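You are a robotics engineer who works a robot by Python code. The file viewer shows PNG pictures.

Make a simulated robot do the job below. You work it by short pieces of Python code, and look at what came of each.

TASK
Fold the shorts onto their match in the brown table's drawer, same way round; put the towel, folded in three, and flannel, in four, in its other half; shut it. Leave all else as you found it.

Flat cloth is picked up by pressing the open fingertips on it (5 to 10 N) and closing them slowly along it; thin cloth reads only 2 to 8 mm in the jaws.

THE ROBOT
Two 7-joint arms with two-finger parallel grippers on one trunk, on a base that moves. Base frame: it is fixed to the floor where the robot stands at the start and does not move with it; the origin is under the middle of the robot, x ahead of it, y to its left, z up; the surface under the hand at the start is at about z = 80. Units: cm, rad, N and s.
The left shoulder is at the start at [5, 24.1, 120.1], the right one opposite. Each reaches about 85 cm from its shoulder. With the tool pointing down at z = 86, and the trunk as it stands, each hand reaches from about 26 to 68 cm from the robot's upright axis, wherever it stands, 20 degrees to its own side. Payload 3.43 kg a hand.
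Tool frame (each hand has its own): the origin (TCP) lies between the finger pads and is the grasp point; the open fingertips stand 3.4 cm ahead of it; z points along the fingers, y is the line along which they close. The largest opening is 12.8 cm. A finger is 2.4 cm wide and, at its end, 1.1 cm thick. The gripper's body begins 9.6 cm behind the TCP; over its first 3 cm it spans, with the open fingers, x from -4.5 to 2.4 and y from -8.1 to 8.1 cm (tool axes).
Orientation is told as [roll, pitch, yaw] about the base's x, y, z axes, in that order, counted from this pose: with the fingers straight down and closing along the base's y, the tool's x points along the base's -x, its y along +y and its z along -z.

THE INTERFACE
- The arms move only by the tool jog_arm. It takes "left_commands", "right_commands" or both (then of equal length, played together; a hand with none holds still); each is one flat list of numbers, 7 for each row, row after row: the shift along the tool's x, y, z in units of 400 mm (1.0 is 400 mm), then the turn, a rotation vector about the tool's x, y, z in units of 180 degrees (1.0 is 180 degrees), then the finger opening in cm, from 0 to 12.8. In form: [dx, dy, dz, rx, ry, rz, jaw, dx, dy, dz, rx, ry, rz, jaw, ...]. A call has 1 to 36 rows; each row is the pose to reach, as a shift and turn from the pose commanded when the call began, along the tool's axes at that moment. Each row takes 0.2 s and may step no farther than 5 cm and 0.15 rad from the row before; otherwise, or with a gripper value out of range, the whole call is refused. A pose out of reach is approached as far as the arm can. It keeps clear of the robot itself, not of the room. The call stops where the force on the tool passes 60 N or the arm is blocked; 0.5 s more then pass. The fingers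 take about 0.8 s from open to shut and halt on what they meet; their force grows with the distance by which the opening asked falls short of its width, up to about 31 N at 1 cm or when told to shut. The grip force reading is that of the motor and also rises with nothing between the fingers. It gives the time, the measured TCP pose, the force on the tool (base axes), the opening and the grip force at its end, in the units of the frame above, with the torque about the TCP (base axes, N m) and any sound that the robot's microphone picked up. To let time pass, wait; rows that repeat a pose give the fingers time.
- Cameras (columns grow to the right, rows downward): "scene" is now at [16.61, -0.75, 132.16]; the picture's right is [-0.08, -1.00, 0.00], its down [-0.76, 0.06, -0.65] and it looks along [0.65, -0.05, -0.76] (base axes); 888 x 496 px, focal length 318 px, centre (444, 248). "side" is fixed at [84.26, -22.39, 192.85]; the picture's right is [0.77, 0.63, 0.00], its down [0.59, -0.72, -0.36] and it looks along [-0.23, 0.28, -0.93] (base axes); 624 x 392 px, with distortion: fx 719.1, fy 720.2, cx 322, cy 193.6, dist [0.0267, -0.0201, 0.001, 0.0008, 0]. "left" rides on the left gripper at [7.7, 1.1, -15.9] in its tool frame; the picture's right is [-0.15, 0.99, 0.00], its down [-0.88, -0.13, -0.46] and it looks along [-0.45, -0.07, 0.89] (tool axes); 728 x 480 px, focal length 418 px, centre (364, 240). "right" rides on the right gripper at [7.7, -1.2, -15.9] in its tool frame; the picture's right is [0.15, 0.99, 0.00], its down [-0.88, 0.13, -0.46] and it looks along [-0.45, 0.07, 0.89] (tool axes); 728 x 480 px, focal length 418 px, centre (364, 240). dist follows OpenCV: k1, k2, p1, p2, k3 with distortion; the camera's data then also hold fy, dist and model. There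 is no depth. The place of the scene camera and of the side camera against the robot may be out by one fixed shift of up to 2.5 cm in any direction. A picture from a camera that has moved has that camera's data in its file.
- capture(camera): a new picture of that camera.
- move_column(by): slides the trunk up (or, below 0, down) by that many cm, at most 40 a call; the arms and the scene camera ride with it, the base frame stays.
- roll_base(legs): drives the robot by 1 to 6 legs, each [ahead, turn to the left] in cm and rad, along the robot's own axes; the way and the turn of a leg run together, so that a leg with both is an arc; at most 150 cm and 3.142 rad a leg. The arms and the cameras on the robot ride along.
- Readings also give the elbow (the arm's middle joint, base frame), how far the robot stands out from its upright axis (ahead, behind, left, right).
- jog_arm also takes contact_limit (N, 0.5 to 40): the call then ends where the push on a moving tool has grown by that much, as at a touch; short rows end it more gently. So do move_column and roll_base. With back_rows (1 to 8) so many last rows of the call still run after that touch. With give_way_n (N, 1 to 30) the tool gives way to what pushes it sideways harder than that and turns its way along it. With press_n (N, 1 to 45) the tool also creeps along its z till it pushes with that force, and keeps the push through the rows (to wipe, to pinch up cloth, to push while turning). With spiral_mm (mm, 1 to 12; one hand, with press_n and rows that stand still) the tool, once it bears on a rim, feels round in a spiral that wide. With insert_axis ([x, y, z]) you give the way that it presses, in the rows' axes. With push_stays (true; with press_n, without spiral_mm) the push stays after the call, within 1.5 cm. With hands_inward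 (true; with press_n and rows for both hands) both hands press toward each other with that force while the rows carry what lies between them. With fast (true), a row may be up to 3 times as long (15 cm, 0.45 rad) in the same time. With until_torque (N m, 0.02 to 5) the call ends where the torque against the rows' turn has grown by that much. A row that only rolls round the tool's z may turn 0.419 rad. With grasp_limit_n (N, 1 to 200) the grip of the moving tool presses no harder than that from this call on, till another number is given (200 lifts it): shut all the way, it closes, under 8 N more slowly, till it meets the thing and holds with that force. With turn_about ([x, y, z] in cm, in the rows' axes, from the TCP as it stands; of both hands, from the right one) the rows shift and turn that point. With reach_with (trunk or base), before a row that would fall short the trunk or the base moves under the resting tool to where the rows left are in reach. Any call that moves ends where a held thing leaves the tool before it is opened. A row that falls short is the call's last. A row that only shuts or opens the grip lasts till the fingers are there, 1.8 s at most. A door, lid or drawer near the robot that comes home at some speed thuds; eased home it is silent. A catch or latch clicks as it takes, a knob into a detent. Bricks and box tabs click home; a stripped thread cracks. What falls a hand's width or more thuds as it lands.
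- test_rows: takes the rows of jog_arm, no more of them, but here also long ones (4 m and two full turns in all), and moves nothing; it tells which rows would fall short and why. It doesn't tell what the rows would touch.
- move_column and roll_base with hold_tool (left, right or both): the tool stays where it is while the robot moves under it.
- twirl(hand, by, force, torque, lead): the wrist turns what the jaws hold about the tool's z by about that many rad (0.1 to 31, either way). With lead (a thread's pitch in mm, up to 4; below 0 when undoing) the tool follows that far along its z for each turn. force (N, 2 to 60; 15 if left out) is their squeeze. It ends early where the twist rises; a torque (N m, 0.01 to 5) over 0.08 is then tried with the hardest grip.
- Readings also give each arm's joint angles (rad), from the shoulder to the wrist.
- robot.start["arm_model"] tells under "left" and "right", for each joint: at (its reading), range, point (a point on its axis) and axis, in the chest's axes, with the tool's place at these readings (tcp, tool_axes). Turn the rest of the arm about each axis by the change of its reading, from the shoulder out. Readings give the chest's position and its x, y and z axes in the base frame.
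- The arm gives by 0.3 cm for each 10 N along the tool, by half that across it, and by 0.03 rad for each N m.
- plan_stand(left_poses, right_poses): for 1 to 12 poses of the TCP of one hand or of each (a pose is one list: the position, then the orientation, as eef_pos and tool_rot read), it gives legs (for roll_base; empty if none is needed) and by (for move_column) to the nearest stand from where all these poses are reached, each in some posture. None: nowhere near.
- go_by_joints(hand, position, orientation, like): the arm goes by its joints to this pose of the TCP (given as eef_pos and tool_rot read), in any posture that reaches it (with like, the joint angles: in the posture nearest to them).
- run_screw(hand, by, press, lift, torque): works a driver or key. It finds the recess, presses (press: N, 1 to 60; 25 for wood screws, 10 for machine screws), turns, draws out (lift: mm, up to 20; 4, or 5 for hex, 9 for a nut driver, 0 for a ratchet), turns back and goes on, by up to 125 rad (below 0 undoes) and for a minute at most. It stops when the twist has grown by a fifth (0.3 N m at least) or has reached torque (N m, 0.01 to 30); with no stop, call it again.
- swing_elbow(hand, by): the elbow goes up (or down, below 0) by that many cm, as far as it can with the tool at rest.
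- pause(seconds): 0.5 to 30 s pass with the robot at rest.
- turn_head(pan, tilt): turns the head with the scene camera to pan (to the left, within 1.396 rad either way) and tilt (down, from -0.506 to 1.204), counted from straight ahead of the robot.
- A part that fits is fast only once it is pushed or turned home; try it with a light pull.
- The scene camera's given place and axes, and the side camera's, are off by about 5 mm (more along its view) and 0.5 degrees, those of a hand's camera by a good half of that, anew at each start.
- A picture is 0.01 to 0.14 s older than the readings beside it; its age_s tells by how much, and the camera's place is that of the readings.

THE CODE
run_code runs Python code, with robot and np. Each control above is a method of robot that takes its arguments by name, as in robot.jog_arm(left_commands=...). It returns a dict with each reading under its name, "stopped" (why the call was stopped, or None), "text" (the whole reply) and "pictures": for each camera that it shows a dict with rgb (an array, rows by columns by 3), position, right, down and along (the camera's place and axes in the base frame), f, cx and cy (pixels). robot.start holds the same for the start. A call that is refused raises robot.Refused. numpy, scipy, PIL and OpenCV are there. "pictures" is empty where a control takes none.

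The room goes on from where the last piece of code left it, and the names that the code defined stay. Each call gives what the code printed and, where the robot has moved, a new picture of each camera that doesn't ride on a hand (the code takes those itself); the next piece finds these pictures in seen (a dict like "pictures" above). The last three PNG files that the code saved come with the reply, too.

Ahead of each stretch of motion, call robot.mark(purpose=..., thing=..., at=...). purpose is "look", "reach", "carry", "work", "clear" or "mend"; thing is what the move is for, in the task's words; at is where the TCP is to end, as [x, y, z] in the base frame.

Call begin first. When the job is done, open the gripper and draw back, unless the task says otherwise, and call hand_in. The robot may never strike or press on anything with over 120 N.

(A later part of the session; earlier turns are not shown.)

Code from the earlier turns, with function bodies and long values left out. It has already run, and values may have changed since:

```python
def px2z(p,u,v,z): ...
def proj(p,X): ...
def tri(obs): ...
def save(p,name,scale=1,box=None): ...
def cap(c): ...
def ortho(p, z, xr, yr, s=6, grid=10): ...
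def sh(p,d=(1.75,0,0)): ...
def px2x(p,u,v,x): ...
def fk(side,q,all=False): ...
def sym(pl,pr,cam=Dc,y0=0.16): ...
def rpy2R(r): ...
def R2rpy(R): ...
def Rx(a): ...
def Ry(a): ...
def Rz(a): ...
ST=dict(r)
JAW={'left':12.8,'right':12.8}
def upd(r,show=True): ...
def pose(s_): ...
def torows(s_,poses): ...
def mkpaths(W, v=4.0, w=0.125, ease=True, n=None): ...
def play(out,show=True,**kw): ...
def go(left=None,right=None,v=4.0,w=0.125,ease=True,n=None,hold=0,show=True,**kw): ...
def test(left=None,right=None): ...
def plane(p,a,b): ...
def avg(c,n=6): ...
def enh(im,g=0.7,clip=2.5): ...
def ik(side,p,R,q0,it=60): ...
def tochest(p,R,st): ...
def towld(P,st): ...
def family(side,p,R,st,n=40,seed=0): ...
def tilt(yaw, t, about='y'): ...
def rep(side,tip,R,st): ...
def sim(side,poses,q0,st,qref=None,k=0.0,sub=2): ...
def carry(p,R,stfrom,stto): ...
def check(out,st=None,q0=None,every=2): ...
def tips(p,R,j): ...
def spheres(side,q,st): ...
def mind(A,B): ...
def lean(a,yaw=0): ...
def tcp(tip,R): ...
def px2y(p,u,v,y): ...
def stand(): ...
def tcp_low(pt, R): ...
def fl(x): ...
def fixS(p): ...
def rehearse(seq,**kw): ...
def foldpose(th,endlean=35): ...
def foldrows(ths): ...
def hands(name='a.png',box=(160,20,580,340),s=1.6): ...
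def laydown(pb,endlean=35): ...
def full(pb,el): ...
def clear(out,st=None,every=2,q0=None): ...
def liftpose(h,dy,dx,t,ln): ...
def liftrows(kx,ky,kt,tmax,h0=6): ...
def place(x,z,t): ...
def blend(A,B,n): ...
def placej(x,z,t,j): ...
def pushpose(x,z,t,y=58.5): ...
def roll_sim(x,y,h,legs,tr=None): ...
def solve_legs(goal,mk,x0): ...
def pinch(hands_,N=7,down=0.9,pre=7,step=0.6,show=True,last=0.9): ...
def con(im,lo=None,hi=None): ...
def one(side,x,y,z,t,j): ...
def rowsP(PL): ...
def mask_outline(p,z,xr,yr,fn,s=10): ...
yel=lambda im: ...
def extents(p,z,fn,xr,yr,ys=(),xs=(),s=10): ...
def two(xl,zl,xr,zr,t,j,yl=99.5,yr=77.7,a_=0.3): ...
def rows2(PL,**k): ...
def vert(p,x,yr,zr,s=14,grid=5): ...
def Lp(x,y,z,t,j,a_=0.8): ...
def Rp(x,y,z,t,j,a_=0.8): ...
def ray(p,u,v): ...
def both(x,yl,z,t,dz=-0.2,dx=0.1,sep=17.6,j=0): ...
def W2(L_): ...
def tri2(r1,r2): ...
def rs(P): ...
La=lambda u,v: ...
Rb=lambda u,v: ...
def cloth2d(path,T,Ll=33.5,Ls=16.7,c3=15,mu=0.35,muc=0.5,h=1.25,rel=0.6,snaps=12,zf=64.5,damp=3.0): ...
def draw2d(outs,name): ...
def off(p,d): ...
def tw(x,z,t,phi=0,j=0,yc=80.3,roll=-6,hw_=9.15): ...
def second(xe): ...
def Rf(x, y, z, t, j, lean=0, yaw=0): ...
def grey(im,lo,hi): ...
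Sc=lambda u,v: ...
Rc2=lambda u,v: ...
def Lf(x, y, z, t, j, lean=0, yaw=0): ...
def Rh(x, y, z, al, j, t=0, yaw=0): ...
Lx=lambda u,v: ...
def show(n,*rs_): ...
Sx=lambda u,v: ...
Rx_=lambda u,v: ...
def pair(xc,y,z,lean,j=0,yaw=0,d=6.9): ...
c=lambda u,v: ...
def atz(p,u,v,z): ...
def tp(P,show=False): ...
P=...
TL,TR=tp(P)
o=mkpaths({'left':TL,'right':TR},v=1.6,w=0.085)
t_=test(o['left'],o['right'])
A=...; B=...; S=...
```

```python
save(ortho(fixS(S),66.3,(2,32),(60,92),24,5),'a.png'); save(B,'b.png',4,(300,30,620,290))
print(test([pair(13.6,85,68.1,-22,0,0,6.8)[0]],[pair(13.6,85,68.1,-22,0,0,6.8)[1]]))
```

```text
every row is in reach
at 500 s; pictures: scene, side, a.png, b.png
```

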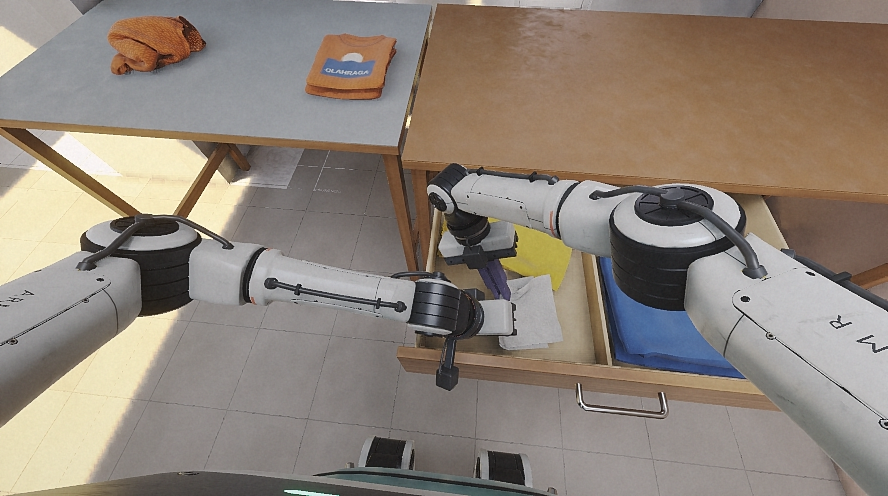

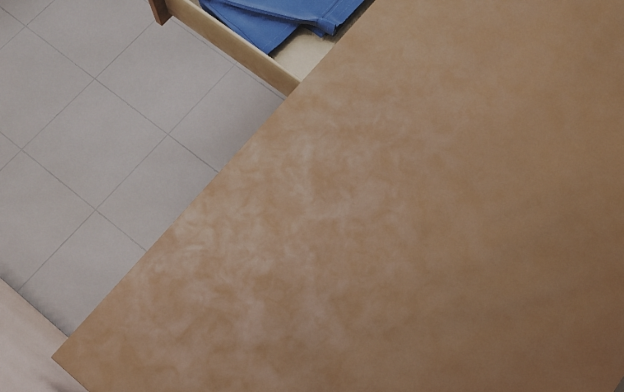

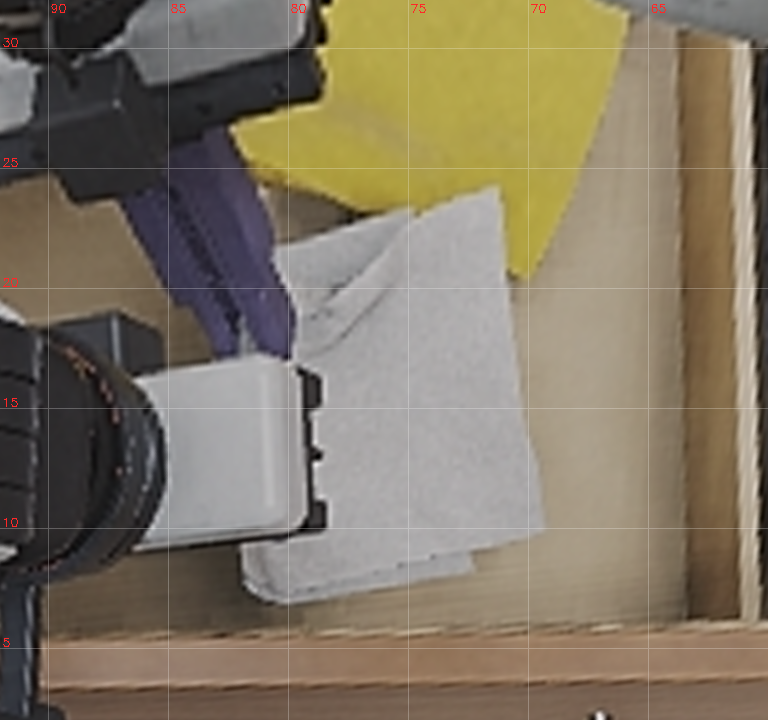

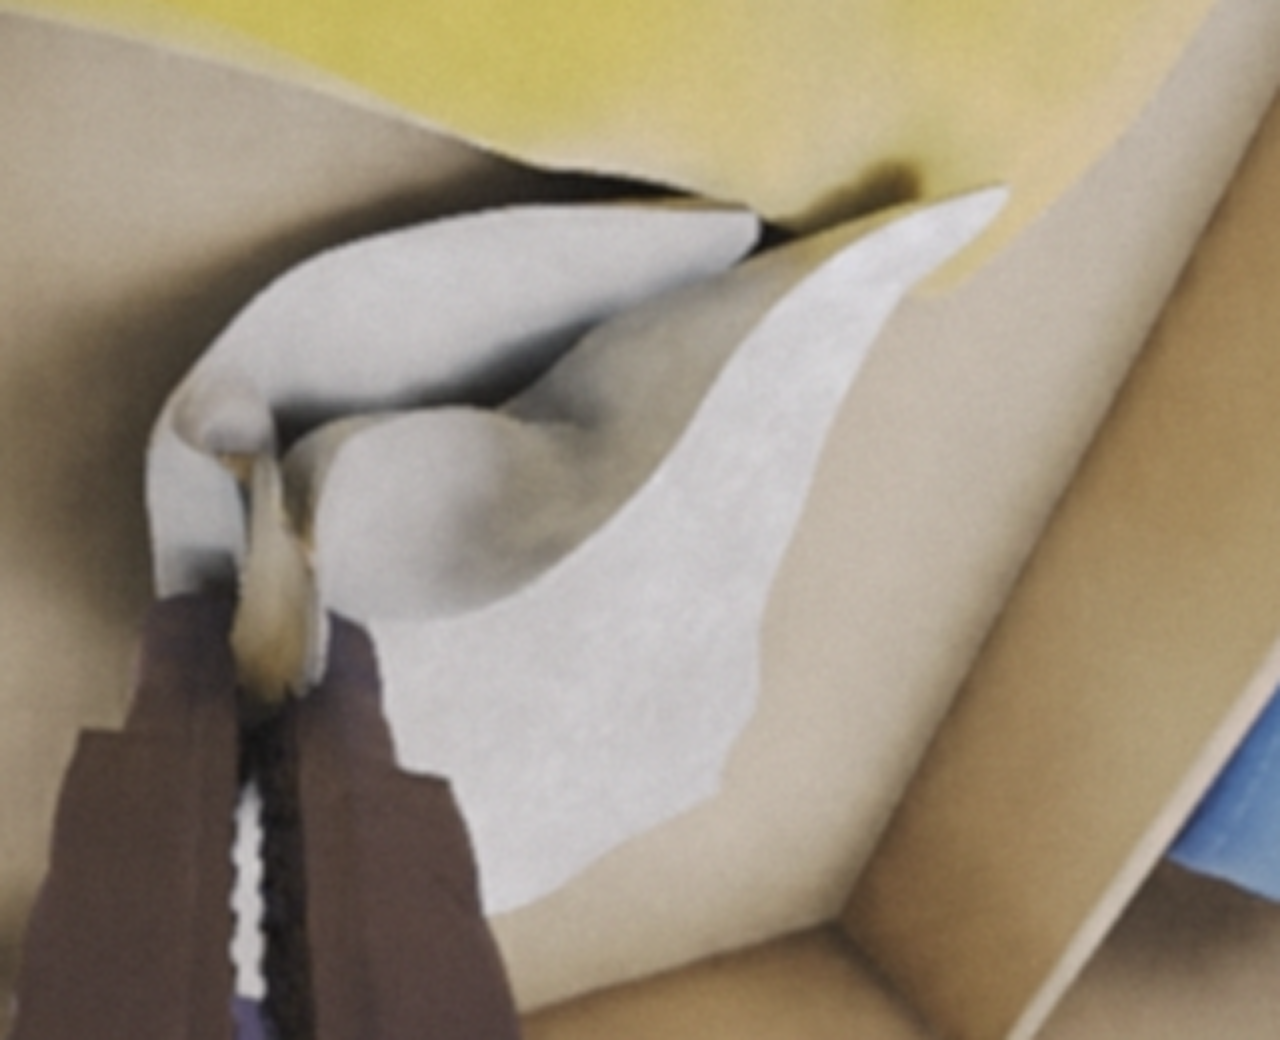

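```python
P=[(13.6,83.8,68.1,-24,3,0,6.8),(13.6,86.2,68.5,-18,3,0,6.8),(13.7,87.3,72,-12,3,0,6.9),(13.8,87,78,-7,3,0,7.4)]
pl=[pair(*p) for p in P]
RL=[p[0] for p in pl]+[Lf(10,92,83.5,9,5,-8),Lf(10,104,88,6,8,-8)]
RR=[p[1] for p in pl]+[Rf(16.5,81,83.5,-12,2.5,0,-10),Rf(9,66,86,0,1.0,0,-45)]
print(test(RL,RR))
o=mkpaths({'left':RL,'right':RR},v=2.6); q=clear(o,every=2); print(q)
for nm,W in(('Rp',[Rp(-2.5,62,82,15,0,0),Rp(-1.2,62,74.5,25,0,0),Rp(1,62,74.3,28,0,0),Rp(20,62,74.3,40,0,0),Rp(41.6,62,74.3,52,0,0)]),
            ('Rf',[Rf(-2.5,62,82,15,0,0,-45),Rf(-1.2,62,74.5,25,0,0,-20),Rf(1,62,74.3,28,0),Rf(20,62,74.3,40,0),Rf(41.6,62,74.3,52,0)])):
    print(nm,test(None,RR+W))
    o2=mkpaths({'right':RR+W},v=4.5); Q=sim('right',o2['right'],ST['right_joint angles'],stand())
    for i in range(0,len(Q),3): print(o2['right'][i][0].round(0),Q[i][0].round(2),round(Q[i][1],1))
```

```text
every row is in reach
0 L [ 9.54 84.03 70.99] el [  3.11 122.71 101.02] e0.0 | R [17.9  84.02 71.09] el [  7.08  74.28 106.3 ] e0.0 gap 3.4 wall 59.8
2 L [ 9.57 87.74 73.01] el [  4.72 122.83 103.31] e0.0 | R [17.98 87.73 72.94] el [  8.4   71.86 107.79] e0.0 gap 3.5 wall 59.8
4 L [ 9.52 87.67 78.68] el [  6.89 121.07 106.16] e0.0 | R [18.32 87.79 78.61] el [ 10.13  67.21 110.99] e0.0 gap 3.9 wall 59.8
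6 L [ 9.45 88.08 83.19] el [  7.96 120.88 108.46] e0.0 | R [18.3  86.32 83.2 ] el [ 10.59  62.43 113.47] e0.0 gap 3.8 wall 56.4
8 L [ 9.47 91.83 86.42] el [  7.36 125.03 110.48] e0.0 | R [17.39 81.68 86.52] el [  9.11  54.9  115.39] e0.0 gap 4.0 wall 48.9
10 L [ 9.49 95.26 88.47] el [  6.15 128.57 112.01] e0.0 | R [15.97 77.36 87.86] el [  6.78  49.78 116.6 ] e0.0 gap 5.6 wall 43.8
12 L [ 9.54 98.86 90.17] el [  4.27 132.1  113.45] e0.0 | R [13.65 72.88 88.83] el [  3.49  45.18 117.59] e0.0 gap 11.0 wall 39.2
14 L [  9.61 102.7   91.2 ] el [  1.6  135.54 114.59] e0.0 | R [10.56 68.16 89.34] el [ -1.08  40.93 118.18] e0.0 gap 18.5 wall 34.9
16 L [  9.64 104.47  91.35] el [  0.18 136.97 114.98] e0.0 | R [ 9.  66.  89.4] el [ -3.6   39.23 118.32] e0.0 gap 22.3 wall 33.2
{'left': array([ 1.35,  0.89, -1.52,  2.3 ,  1.3 , -1.42,  1.41]), 'right': array([ 1.51,  1.1 , -1.76,  2.27,  1.4 , -1.4 , -1.16])}
Rp right hand would fall short: row 7, 8, 9, 10 (row 7: joint 4 at its end (1 is at the shoulder); short by 7.9 cm and 0.471 rad; another posture of the arm reaches the last pose; with reach_with the robot looks for a place from which the rows are in reach)
[18. 85. 71.] [ 1.14 -0.22 -1.96  0.6   1.52 -1.57 -2.16] 0.0
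[18. 88. 80.] [ 1.32  0.05 -1.79  1.09  1.63 -1.52 -2.05] 0.0
[17. 79. 87.] [ 1.45  0.53 -1.7   1.68  1.64 -1.43 -1.77] 0.0
[12. 70. 89.] [ 1.5   0.91 -1.73  2.06  1.51 -1.4  -1.41] 0.0
[ 7. 65. 89.] [ 1.5   1.18 -1.77  2.36  1.34 -1.38 -1.04] 0.0
[ 1. 63. 88.] [ 1.25  1.41 -1.67  2.51  1.13 -1.3  -0.76] 3.1
[-3. 62. 85.] [ 0.76  1.51 -1.49  2.51  0.78 -1.09 -0.4 ] 6.2
[ 2. 62. 77.] [ 0.43  1.35 -1.58  2.46 -0.11 -1.12  0.06] 0.0
[14. 62. 77.] [ 0.59  1.2  -1.47  2.2   0.04 -1.01 -0.05] 0.0
[27. 62. 77.] [ 0.72  1.   -1.41  1.85  0.09 -0.86 -0.14] 0.0
[38. 62. 76.] [ 0.82  0.78 -1.38  1.44  0.09 -0.66 -0.2 ] 0.0
Rf right hand would fall short: row 7, 8, 9, 10 (row 7: joint 4 at its end (1 is at the shoulder); short by 7.0 cm and 0.14 rad; another posture of the arm reaches the last pose; with reach_with the robot looks for a place from which the rows are in reach)
[18. 85. 71.] [ 1.14 -0.22 -1.96  0.6   1.52 -1.57 -2.15] 0.0
[18. 88. 78.] [ 1.29  0.01 -1.81  1.03  1.61 -1.51 -2.06] 0.0
[17. 82. 86.] [ 1.43  0.43 -1.7   1.56  1.65 -1.46 -1.85] 0.0
[15. 74. 89.] [ 1.49  0.76 -1.72  1.91  1.57 -1.41 -1.54] 0.0
[10. 67. 89.] [ 1.51  1.05 -1.75  2.21  1.43 -1.4  -1.23] 0.0
[-1. 63. 87.] [ 1.23  1.2  -1.72  2.51  1.03 -1.52 -0.97] 3.3
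[-3. 63. 82.] [ 0.54  1.13 -1.48  2.51  0.36 -1.61 -1.07] 3.8
[-2. 62. 78.] [ 0.35  1.22 -1.57  2.51 -0.07 -1.43 -1.25] 0.6
[-1. 62. 77.] [ 0.38  1.37 -1.6   2.5  -0.15 -1.15 -1.48] 0.0
[ 8. 62. 77.] [ 0.5   1.28 -1.51  2.34 -0.05 -1.07 -1.56] 0.0
[21. 62. 77.] [ 0.66  1.1  -1.43  2.03  0.07 -0.94 -1.67] 0.0
[32. 62. 77.] [ 0.76  0.91 -1.39  1.67  0.1  -0.78 -1.74] 0.0
[39. 62. 76.] [ 0.83  0.76 -1.38  1.39  0.09 -0.64 -1.77] 0.0
at 500 s; pictures: scene, side
```

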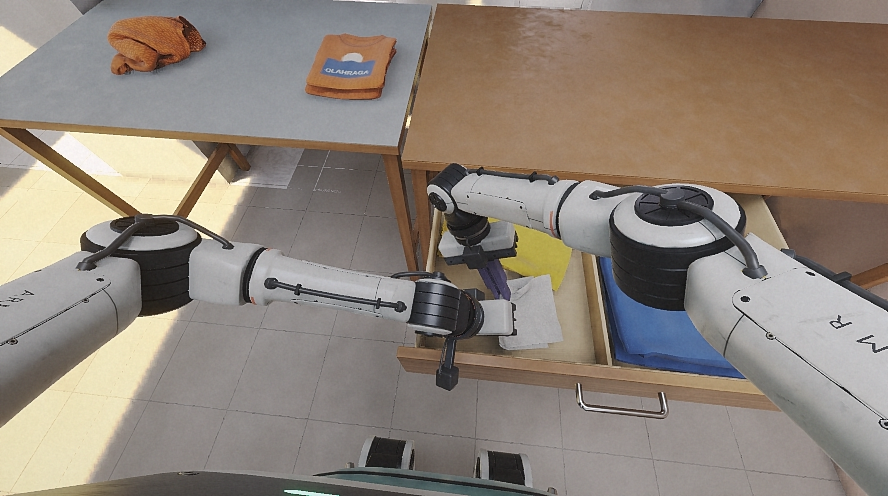

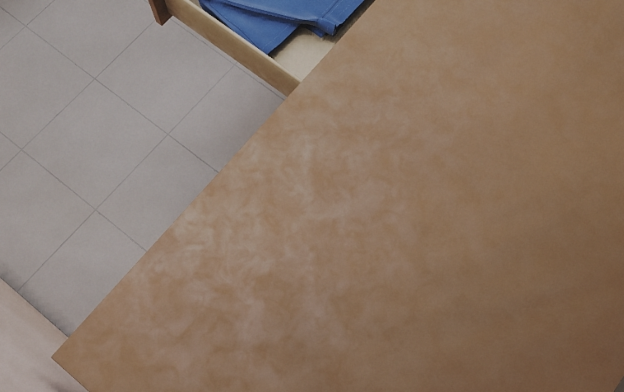

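```python
RL=[p[0] for p in pl]+[Lf(10,92,83,9,5,-8),Lf(11,104,86,6,8,-8)]
RR=[p[1] for p in pl]+[Rf(16.8,81,82.5,-12,3,0,-10),Rf(11,64,82.5,-4,3,0,-35)]
print(test(RL,RR))
robot.mark(purpose="clear",thing="flannel",at=[11,64,86])
l_,r_=pair(13.6,81.7,68.1,-27,3,0,6.8)
r=play({'left':[l_]*2,'right':[r_]*2},False)
r=go(left=RL,right=RR,v=2.4)
S=avg('scene'); save(ortho(fixS(S),66.3,(2,46),(55,100),18,5),'a.png'); save(S,'b.png',5,(410,170,640,380))
A=avg('left',4); B=avg('right',4); save(np.hstack([A['rgb'],B['rgb']]),'c.png',1)
```

```text
every row is in reach
t 505.0 stopped None base [-24.99, 89.77, 0.011] chest [-24.95, 89.81, 119.62] out [46.0, 28.0, 52.0, 58.0]
  left [10.6, 104.33, 89.46] [-0.133, -0.105, 0.017] F [0.6, 0.5, 1.4] gap 7.96 gf 0.0 el [0.4, 136.4, 113.9] q [1.302, 0.857, -1.538, 2.248, 1.246, -1.4, 1.395]
  right [11.17, 63.74, 85.78] [-0.002, -0.066, 2.538] F [-0.5, 0.3, -0.7] gap 2.96 gf 0.1 el [-4.0, 39.0, 117.5] q [1.466, 1.117, -1.812, 2.103, 1.424, -1.302, -1.52]
  >> left joints allow a turn about the tool's z of: [4.363, -1.571] | right joints allow a turn about the tool's z of: [4.538, -1.396] | stops so far: 1
at 505 s; pictures: scene, side, a.png, b.png, c.png
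```

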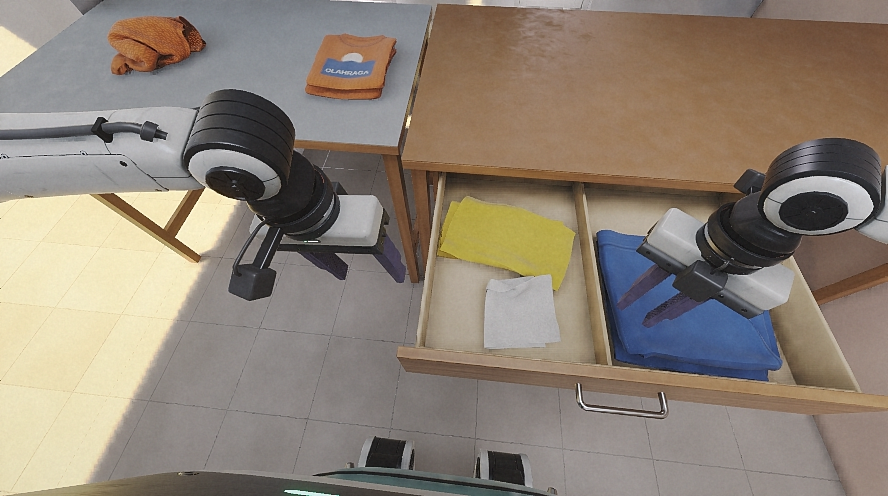

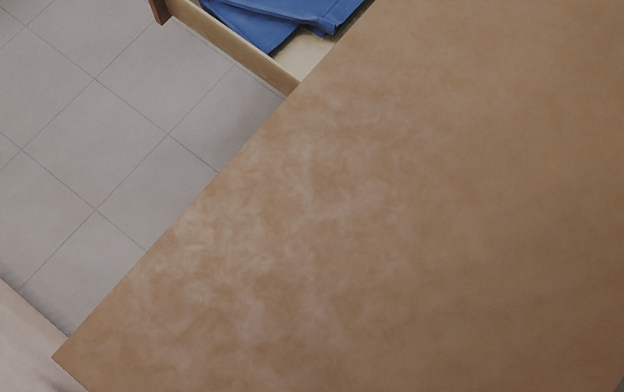

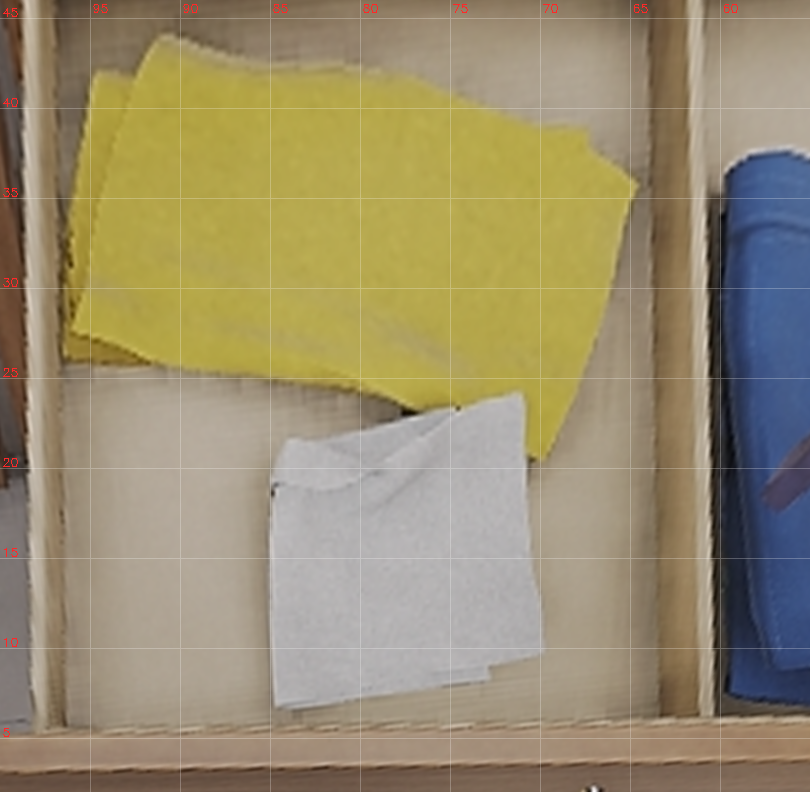

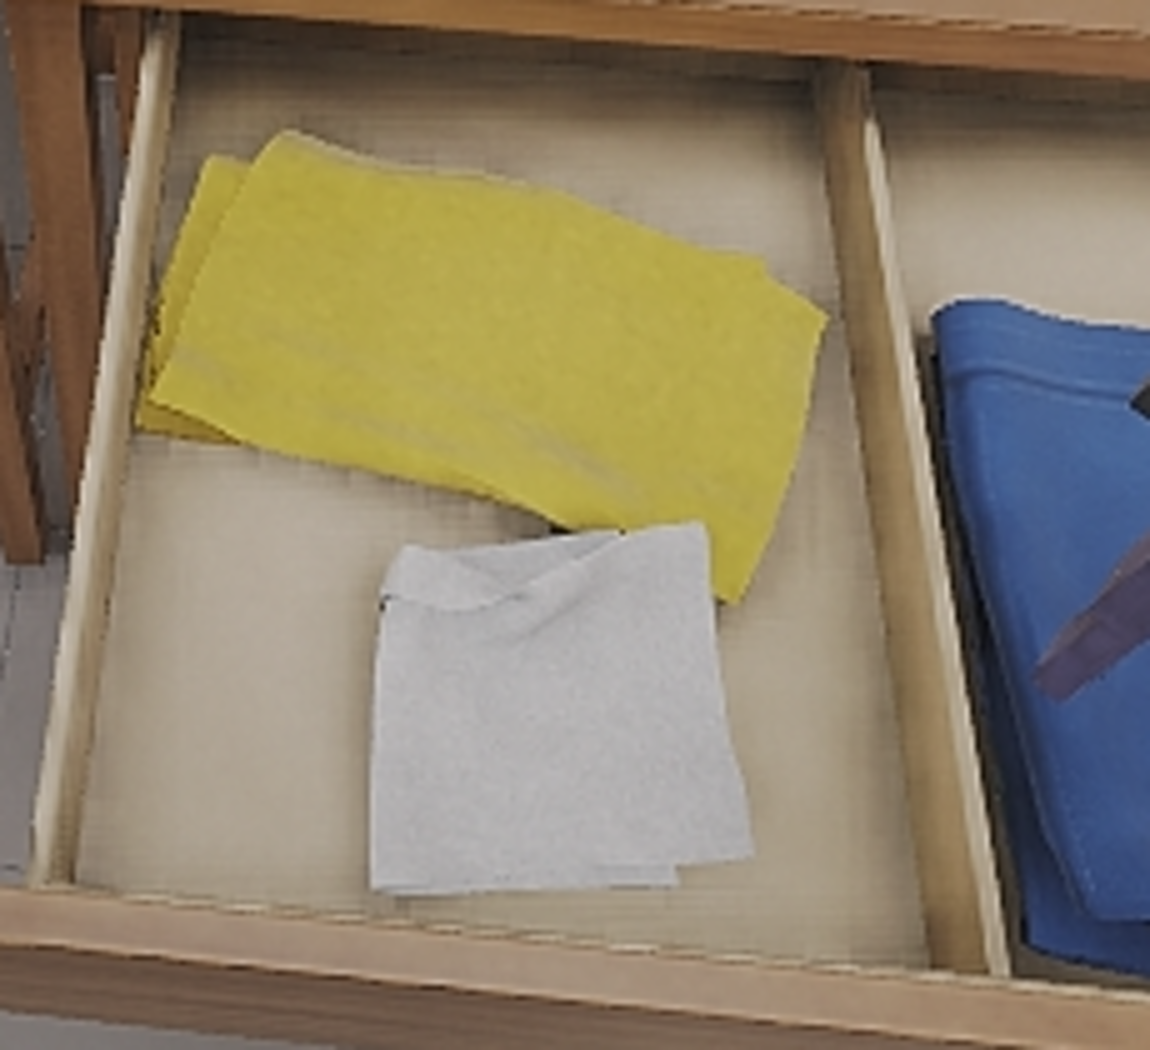

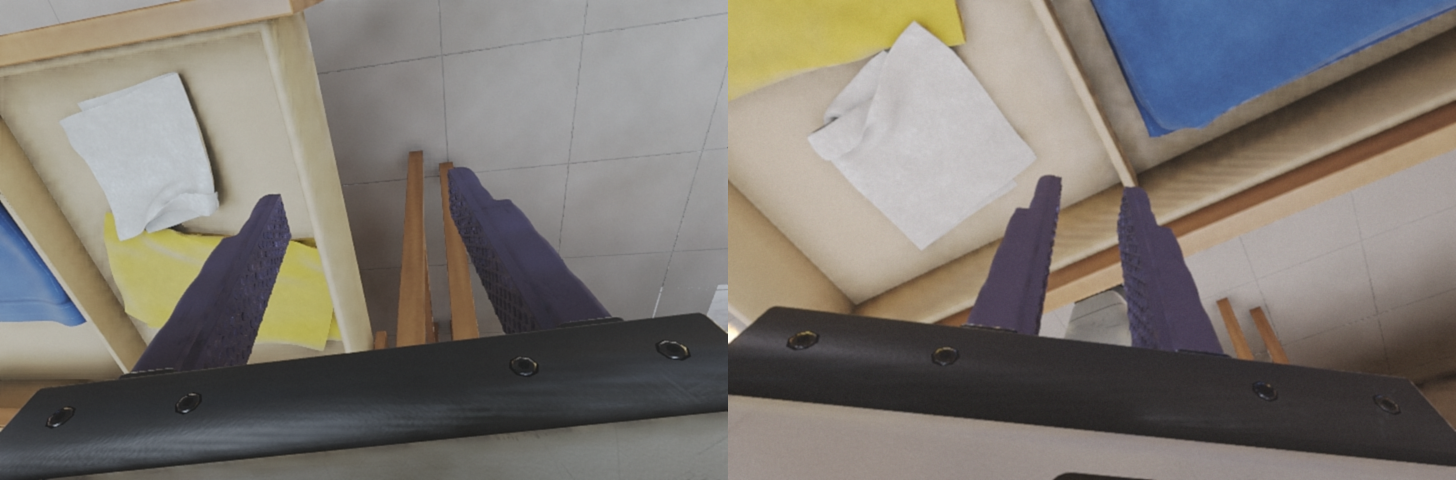

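```python
A=avg('left',10); B=avg('right',10)
save(A,'a.png',6,(50,60,240,260)); save(B,'b.png',5,(60,10,320,260))
save(np.hstack([ortho(A,66.5,(3,28),(66,90),28,5),ortho(B,66.5,(3,28),(66,90),28,5)]),'c.png')
```

```text
at 505 s; pictures: a.png, b.png, c.png
```

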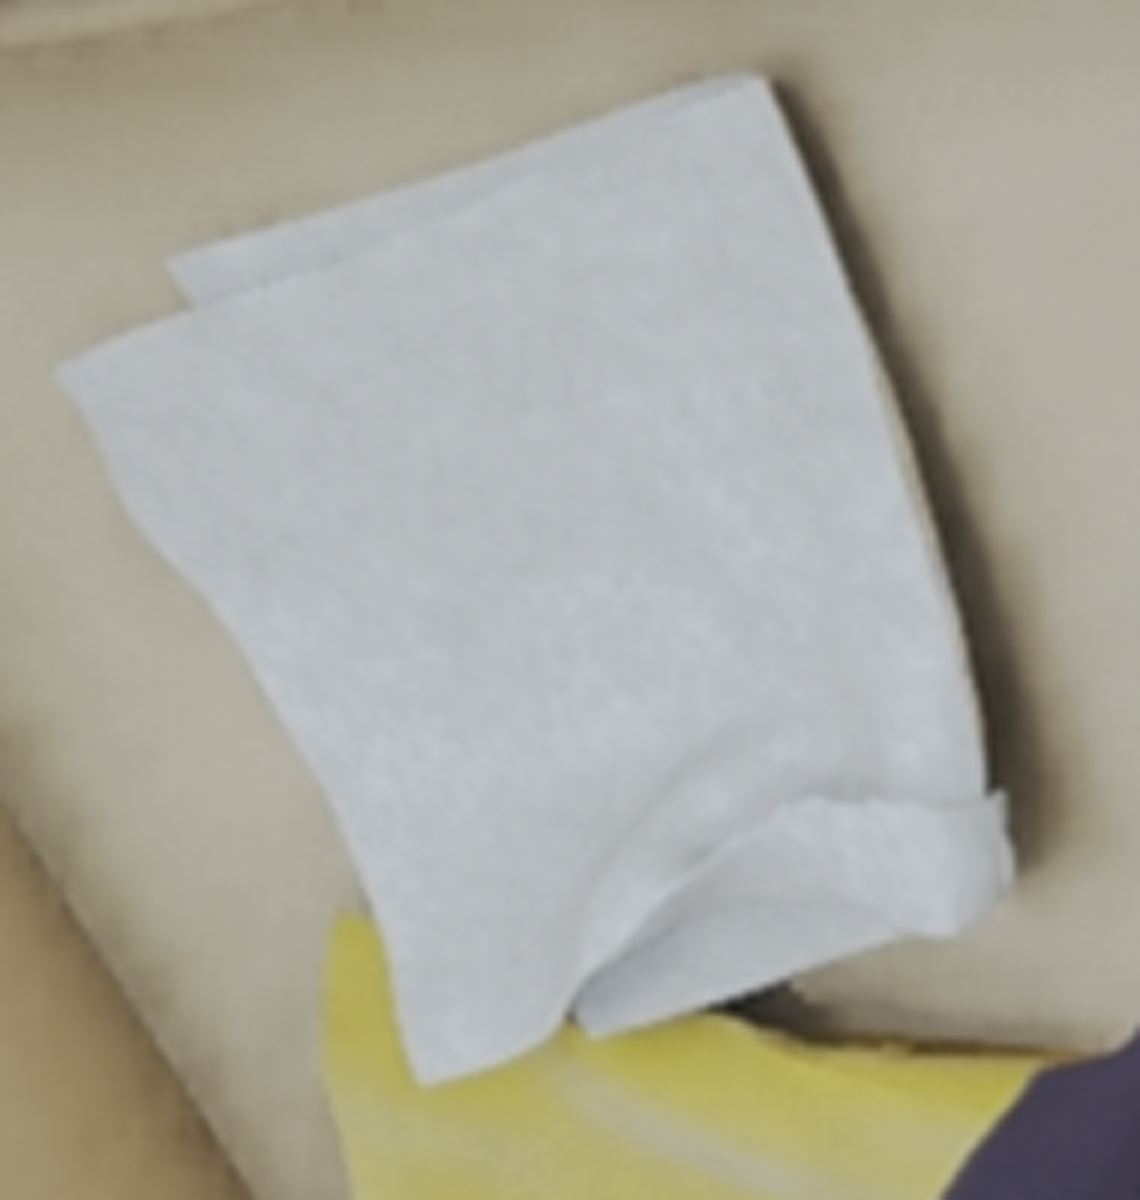

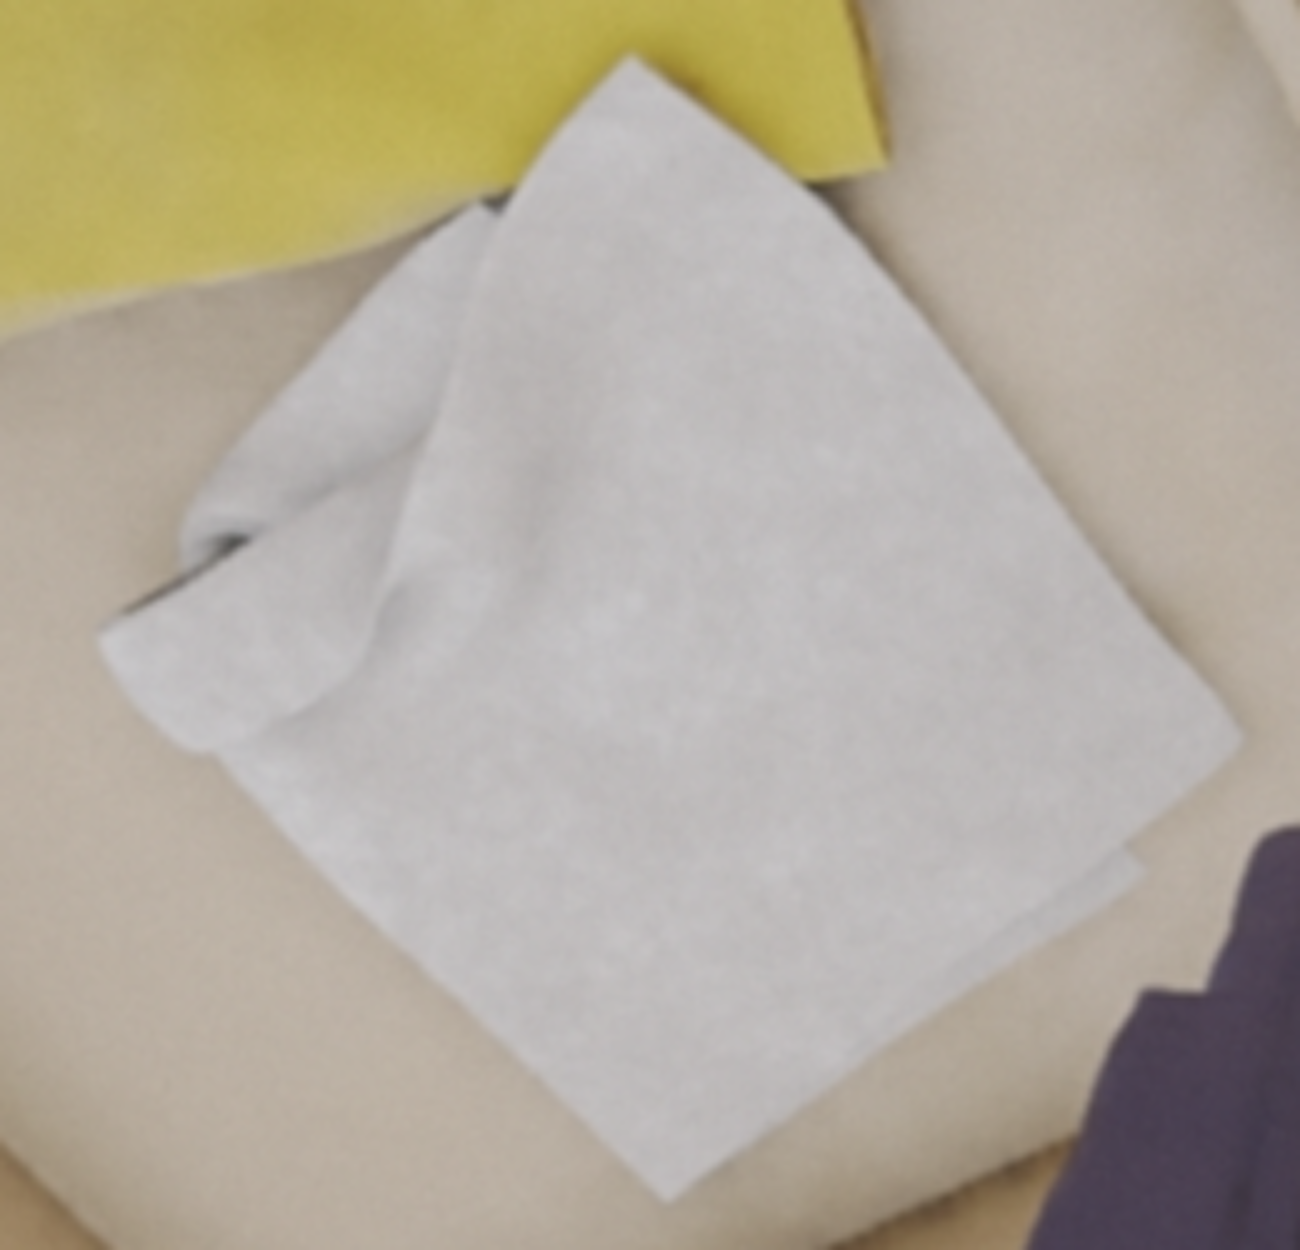

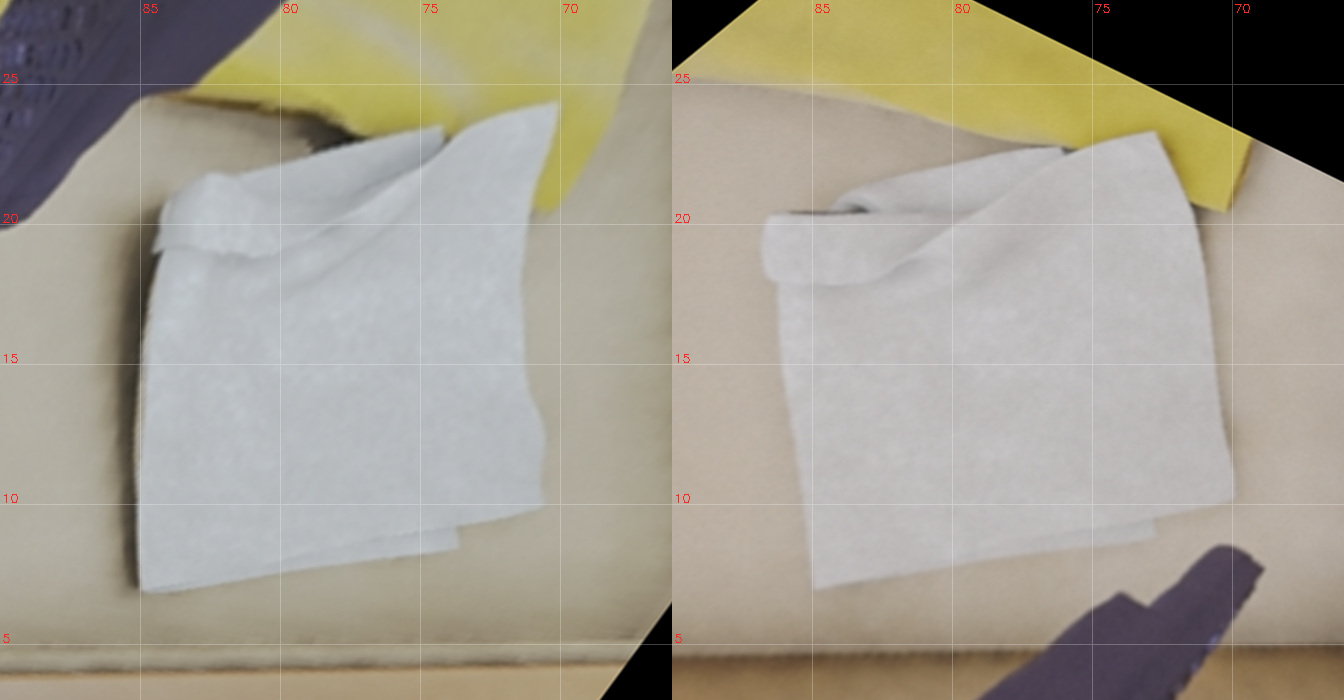

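```python
ca=lambda u,v:(50+u/6,60+v/6); cb=lambda u,v:(60+u/5,10+v/5)
for nm,a_,b_ in(('cuff near-left',(1003,793),(210,752)),('cuff far-left',(950,935),(98,635)),('cuff mid',(810,800),(360,665)),('near-left',(765,76),(668,1203)),('top near-right',(55,372),(1243,738)),('low near-right',(168,262),(1145,872)),('top far-right',(425,1085),(632,55)),('low far-right',(595,1038),(480,205)),('towel corner',(335,912),(888,165))):
    p_,e_=tri2(ray(A,*ca(*a_)),ray(B,*cb(*b_))); print(nm,p_.round(1),round(e_,2))
S=avg('scene',8); save(S,'a.png',4,(570,190,820,400)); Sd=avg('side',6); save(Sd,'b.png',4,(140,0,420,110))
```

```text
cuff near-left [18.2 85.4 67.9] 0.52
cuff far-left [20.3 84.4 69.3] 0.14
cuff mid [18.1 81.9 68. ] 0.25
near-left [ 6.9 85.  66.4] 0.11
top near-right [10.1 70.1 65.9] 0.06
low near-right [ 8.6 73.  65.8] 0.06
top far-right [23.1 72.1 68.4] 0.2
low far-right [22.7 75.5 67.9] 0.25
towel corner [20.4 70.2 66.4] 0.09
at 505 s; pictures: a.png, b.png
```

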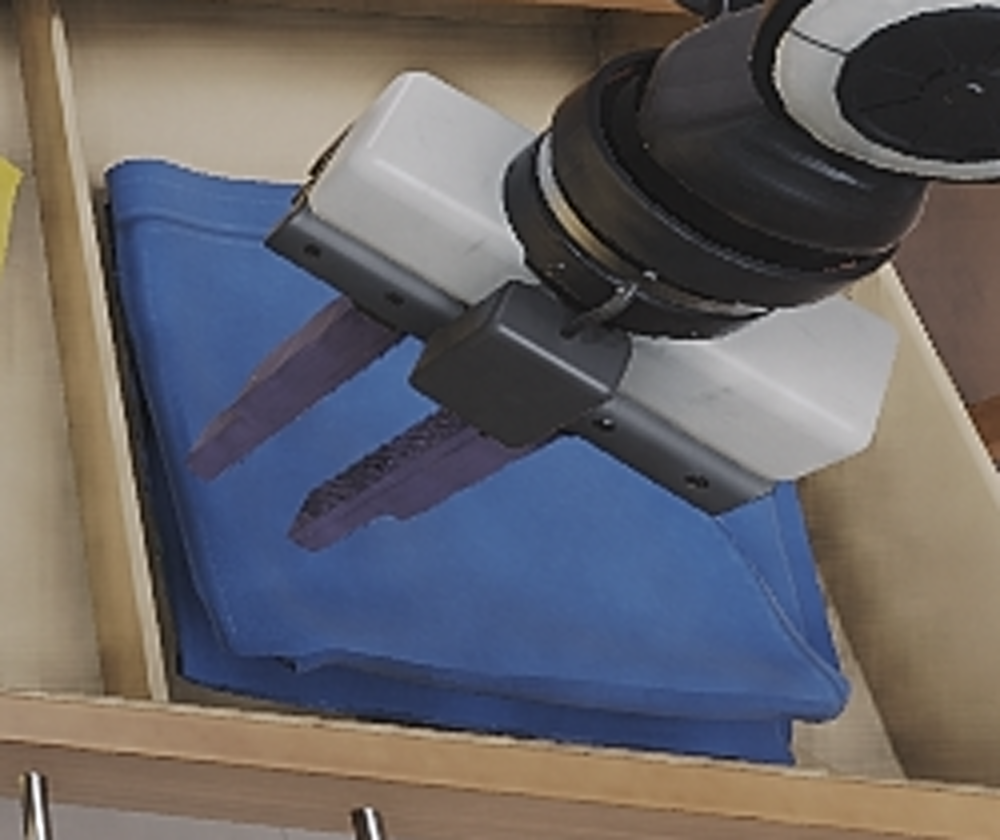

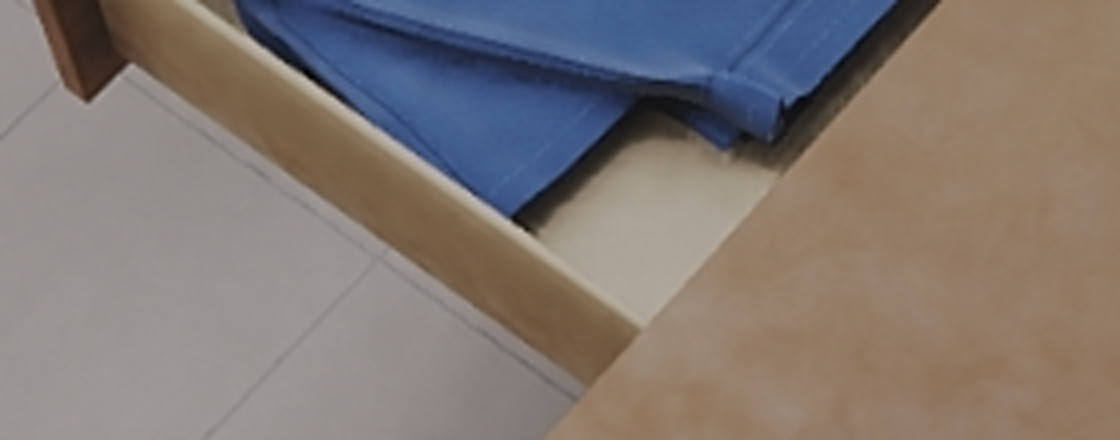

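```python
AL=[Lf(10,93,81,9,4,-4),Lf(10,82,73,11,2,0),Lf(10,80,67.5,11,2,0)]
AR=[Rf(17,72,79.5,-13,2,0,-14),Rf(16.8,81.5,73,-16,1.8,0),Rf(16,82.6,67.9,-16,1.8,0)]
SL=[Lf(9.2,85.5,66.2,11,2,0)]*4; SR=[Rf(15.2,88.1,66.2,-16,1.8,0),Rf(15.6,88.1,66.9,-16,1.8,0),Rf(22.3,88.1,67.1,-16,1.8,0),Rf(23.5,87,73,-14,1.8,0)]
print(test(AL+SL,AR+SR))
o=mkpaths({'left':AL,'right':AR},v=3.6); q=clear(o,every=1)
```

```text
every row is in reach
0 L [ 10.42 103.02  88.97] el [  1.49 135.32 113.42] e0.0 | R [12.27 64.63 85.57] el [ -2.6   39.91 117.35] e0.0 gap 22.3 wall 33.9
1 L [ 10.03 100.12  87.79] el [  3.61 132.51 112.27] e0.0 | R [14.61 66.66 84.96] el [  0.3   42.13 116.85] e0.0 gap 18.0 wall 36.1
2 L [ 9.69 96.97 86.33] el [  5.48 129.13 110.95] e0.0 | R [16.67 68.95 84.09] el [  2.98  44.8  116.11] e0.0 gap 13.7 wall 38.8
3 L [ 9.49 93.92 84.73] el [  6.8  125.64 109.67] e0.0 | R [17.7  71.28 83.06] el [  4.98  47.39 115.22] e0.0 gap 10.0 wall 41.4
4 L [ 9.43 90.82 83.03] el [  7.63 122.05 108.46] e0.0 | R [17.74 73.84 81.88] el [  6.4   49.73 114.33] e0.0 gap 6.4 wall 43.7
5 L [ 9.39 87.59 81.2 ] el [  7.97 118.31 107.29] e0.0 | R [17.74 76.75 80.44] el [  7.68  52.49 113.27] e0.0 gap 4.7 wall 46.5
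6 L [ 9.36 84.62 79.17] el [  7.78 114.82 106.19] e0.0 | R [17.74 79.43 78.71] el [  8.6   55.37 112.05] e0.0 gap 3.8 wall 49.4
7 L [ 9.35 82.33 76.84] el [  7.18 111.96 105.12] e0.0 | R [17.74 81.28 76.7 ] el [  9.02  57.87 110.74] e0.0 gap 3.4 wall 51.9
8 L [ 9.35 80.86 73.94] el [  6.26 110.13 103.84] e0.0 | R [17.49 82.2  74.09] el [  8.9   59.39 109.24] e0.0 gap 3.3 wall 53.4
9 L [ 9.35 80.19 71.71] el [  5.52 109.15 102.9 ] e0.0 | R [17.09 82.55 71.99] el [  8.62  60.2  108.07] e0.0 gap 3.0 wall 54.2
10 L [ 9.35 80.   70.84] el [  5.22 108.83 102.54] e0.0 | R [16.94 82.6  71.17] el [  8.48  60.47 107.62] e0.0 gap 2.9 wall 54.5
at 505 s; pictures: scene, side
```

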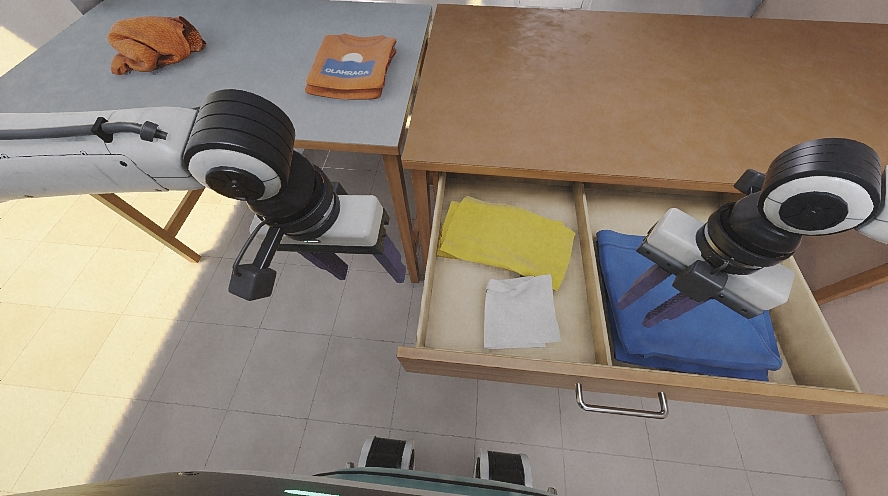

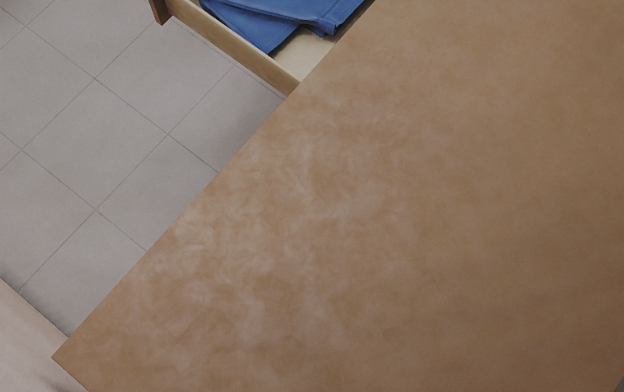

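```python
robot.mark(purpose="mend",thing="flannel",at=[8.6,85.5,69.6])
r=play(o,False); print(r['stopped'])
if not r['stopped']:
    o={}
    for h,dn in(('left',1.0),('right',1.3)):
        p_,R__=pose(h); j=JAW[h]; d=np.array([0,0,-dn]); s_=np.array([-0.8,5.5,0])
        o[h]=[(p_+d*min(1,(k+1)/2),R__,j) for k in range(5)]+[(p_+d+s_*u,R__,j) for u in(0.1,0.28,0.5,0.72,0.9,1,1)]
    r=play(o,True,press_n=4,push_stays=True)
A=avg('left',4); B=avg('right',4); save(np.hstack([A['rgb'],B['rgb']]),'c.png',1)
save(B,'b.png',3,(150,20,600,310))
for s_ in('left','right'):
    p_,R_=pose(s_); print(p_+3.4*R_[:,2])
```

```text
None
t 510.5 stopped None base [-24.99, 89.77, 0.011] chest [-24.95, 89.82, 119.64] out [56.0, 28.0, 30.0, 32.0]
  left [8.6, 85.52, 69.6] [-0.003, -0.188, 0.004] F [0.0, 0.3, 2.1] gap 2.07 gf 0.0 el [5.4, 114.1, 102.2] q [0.995, 0.052, -1.869, 1.562, 0.775, -1.309, 1.728]
  right [16.09, 88.13, 69.54] [-0.002, -0.283, 3.138] F [0.7, -0.7, 0.4] gap 1.74 gf 0.2 el [8.2, 65.5, 105.8] q [1.126, 0.087, -1.813, 1.028, 1.566, -1.262, -2.161]
  >> left joints allow a turn about the tool's z of: [3.665, -1.92] | right joints allow a turn about the tool's z of: [5.061, -0.698] | stops so far: 1
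[ 9.24 85.51 66.26]
[15.14 88.14 66.28]
at 511 s; pictures: scene, side, c.png, b.png
```

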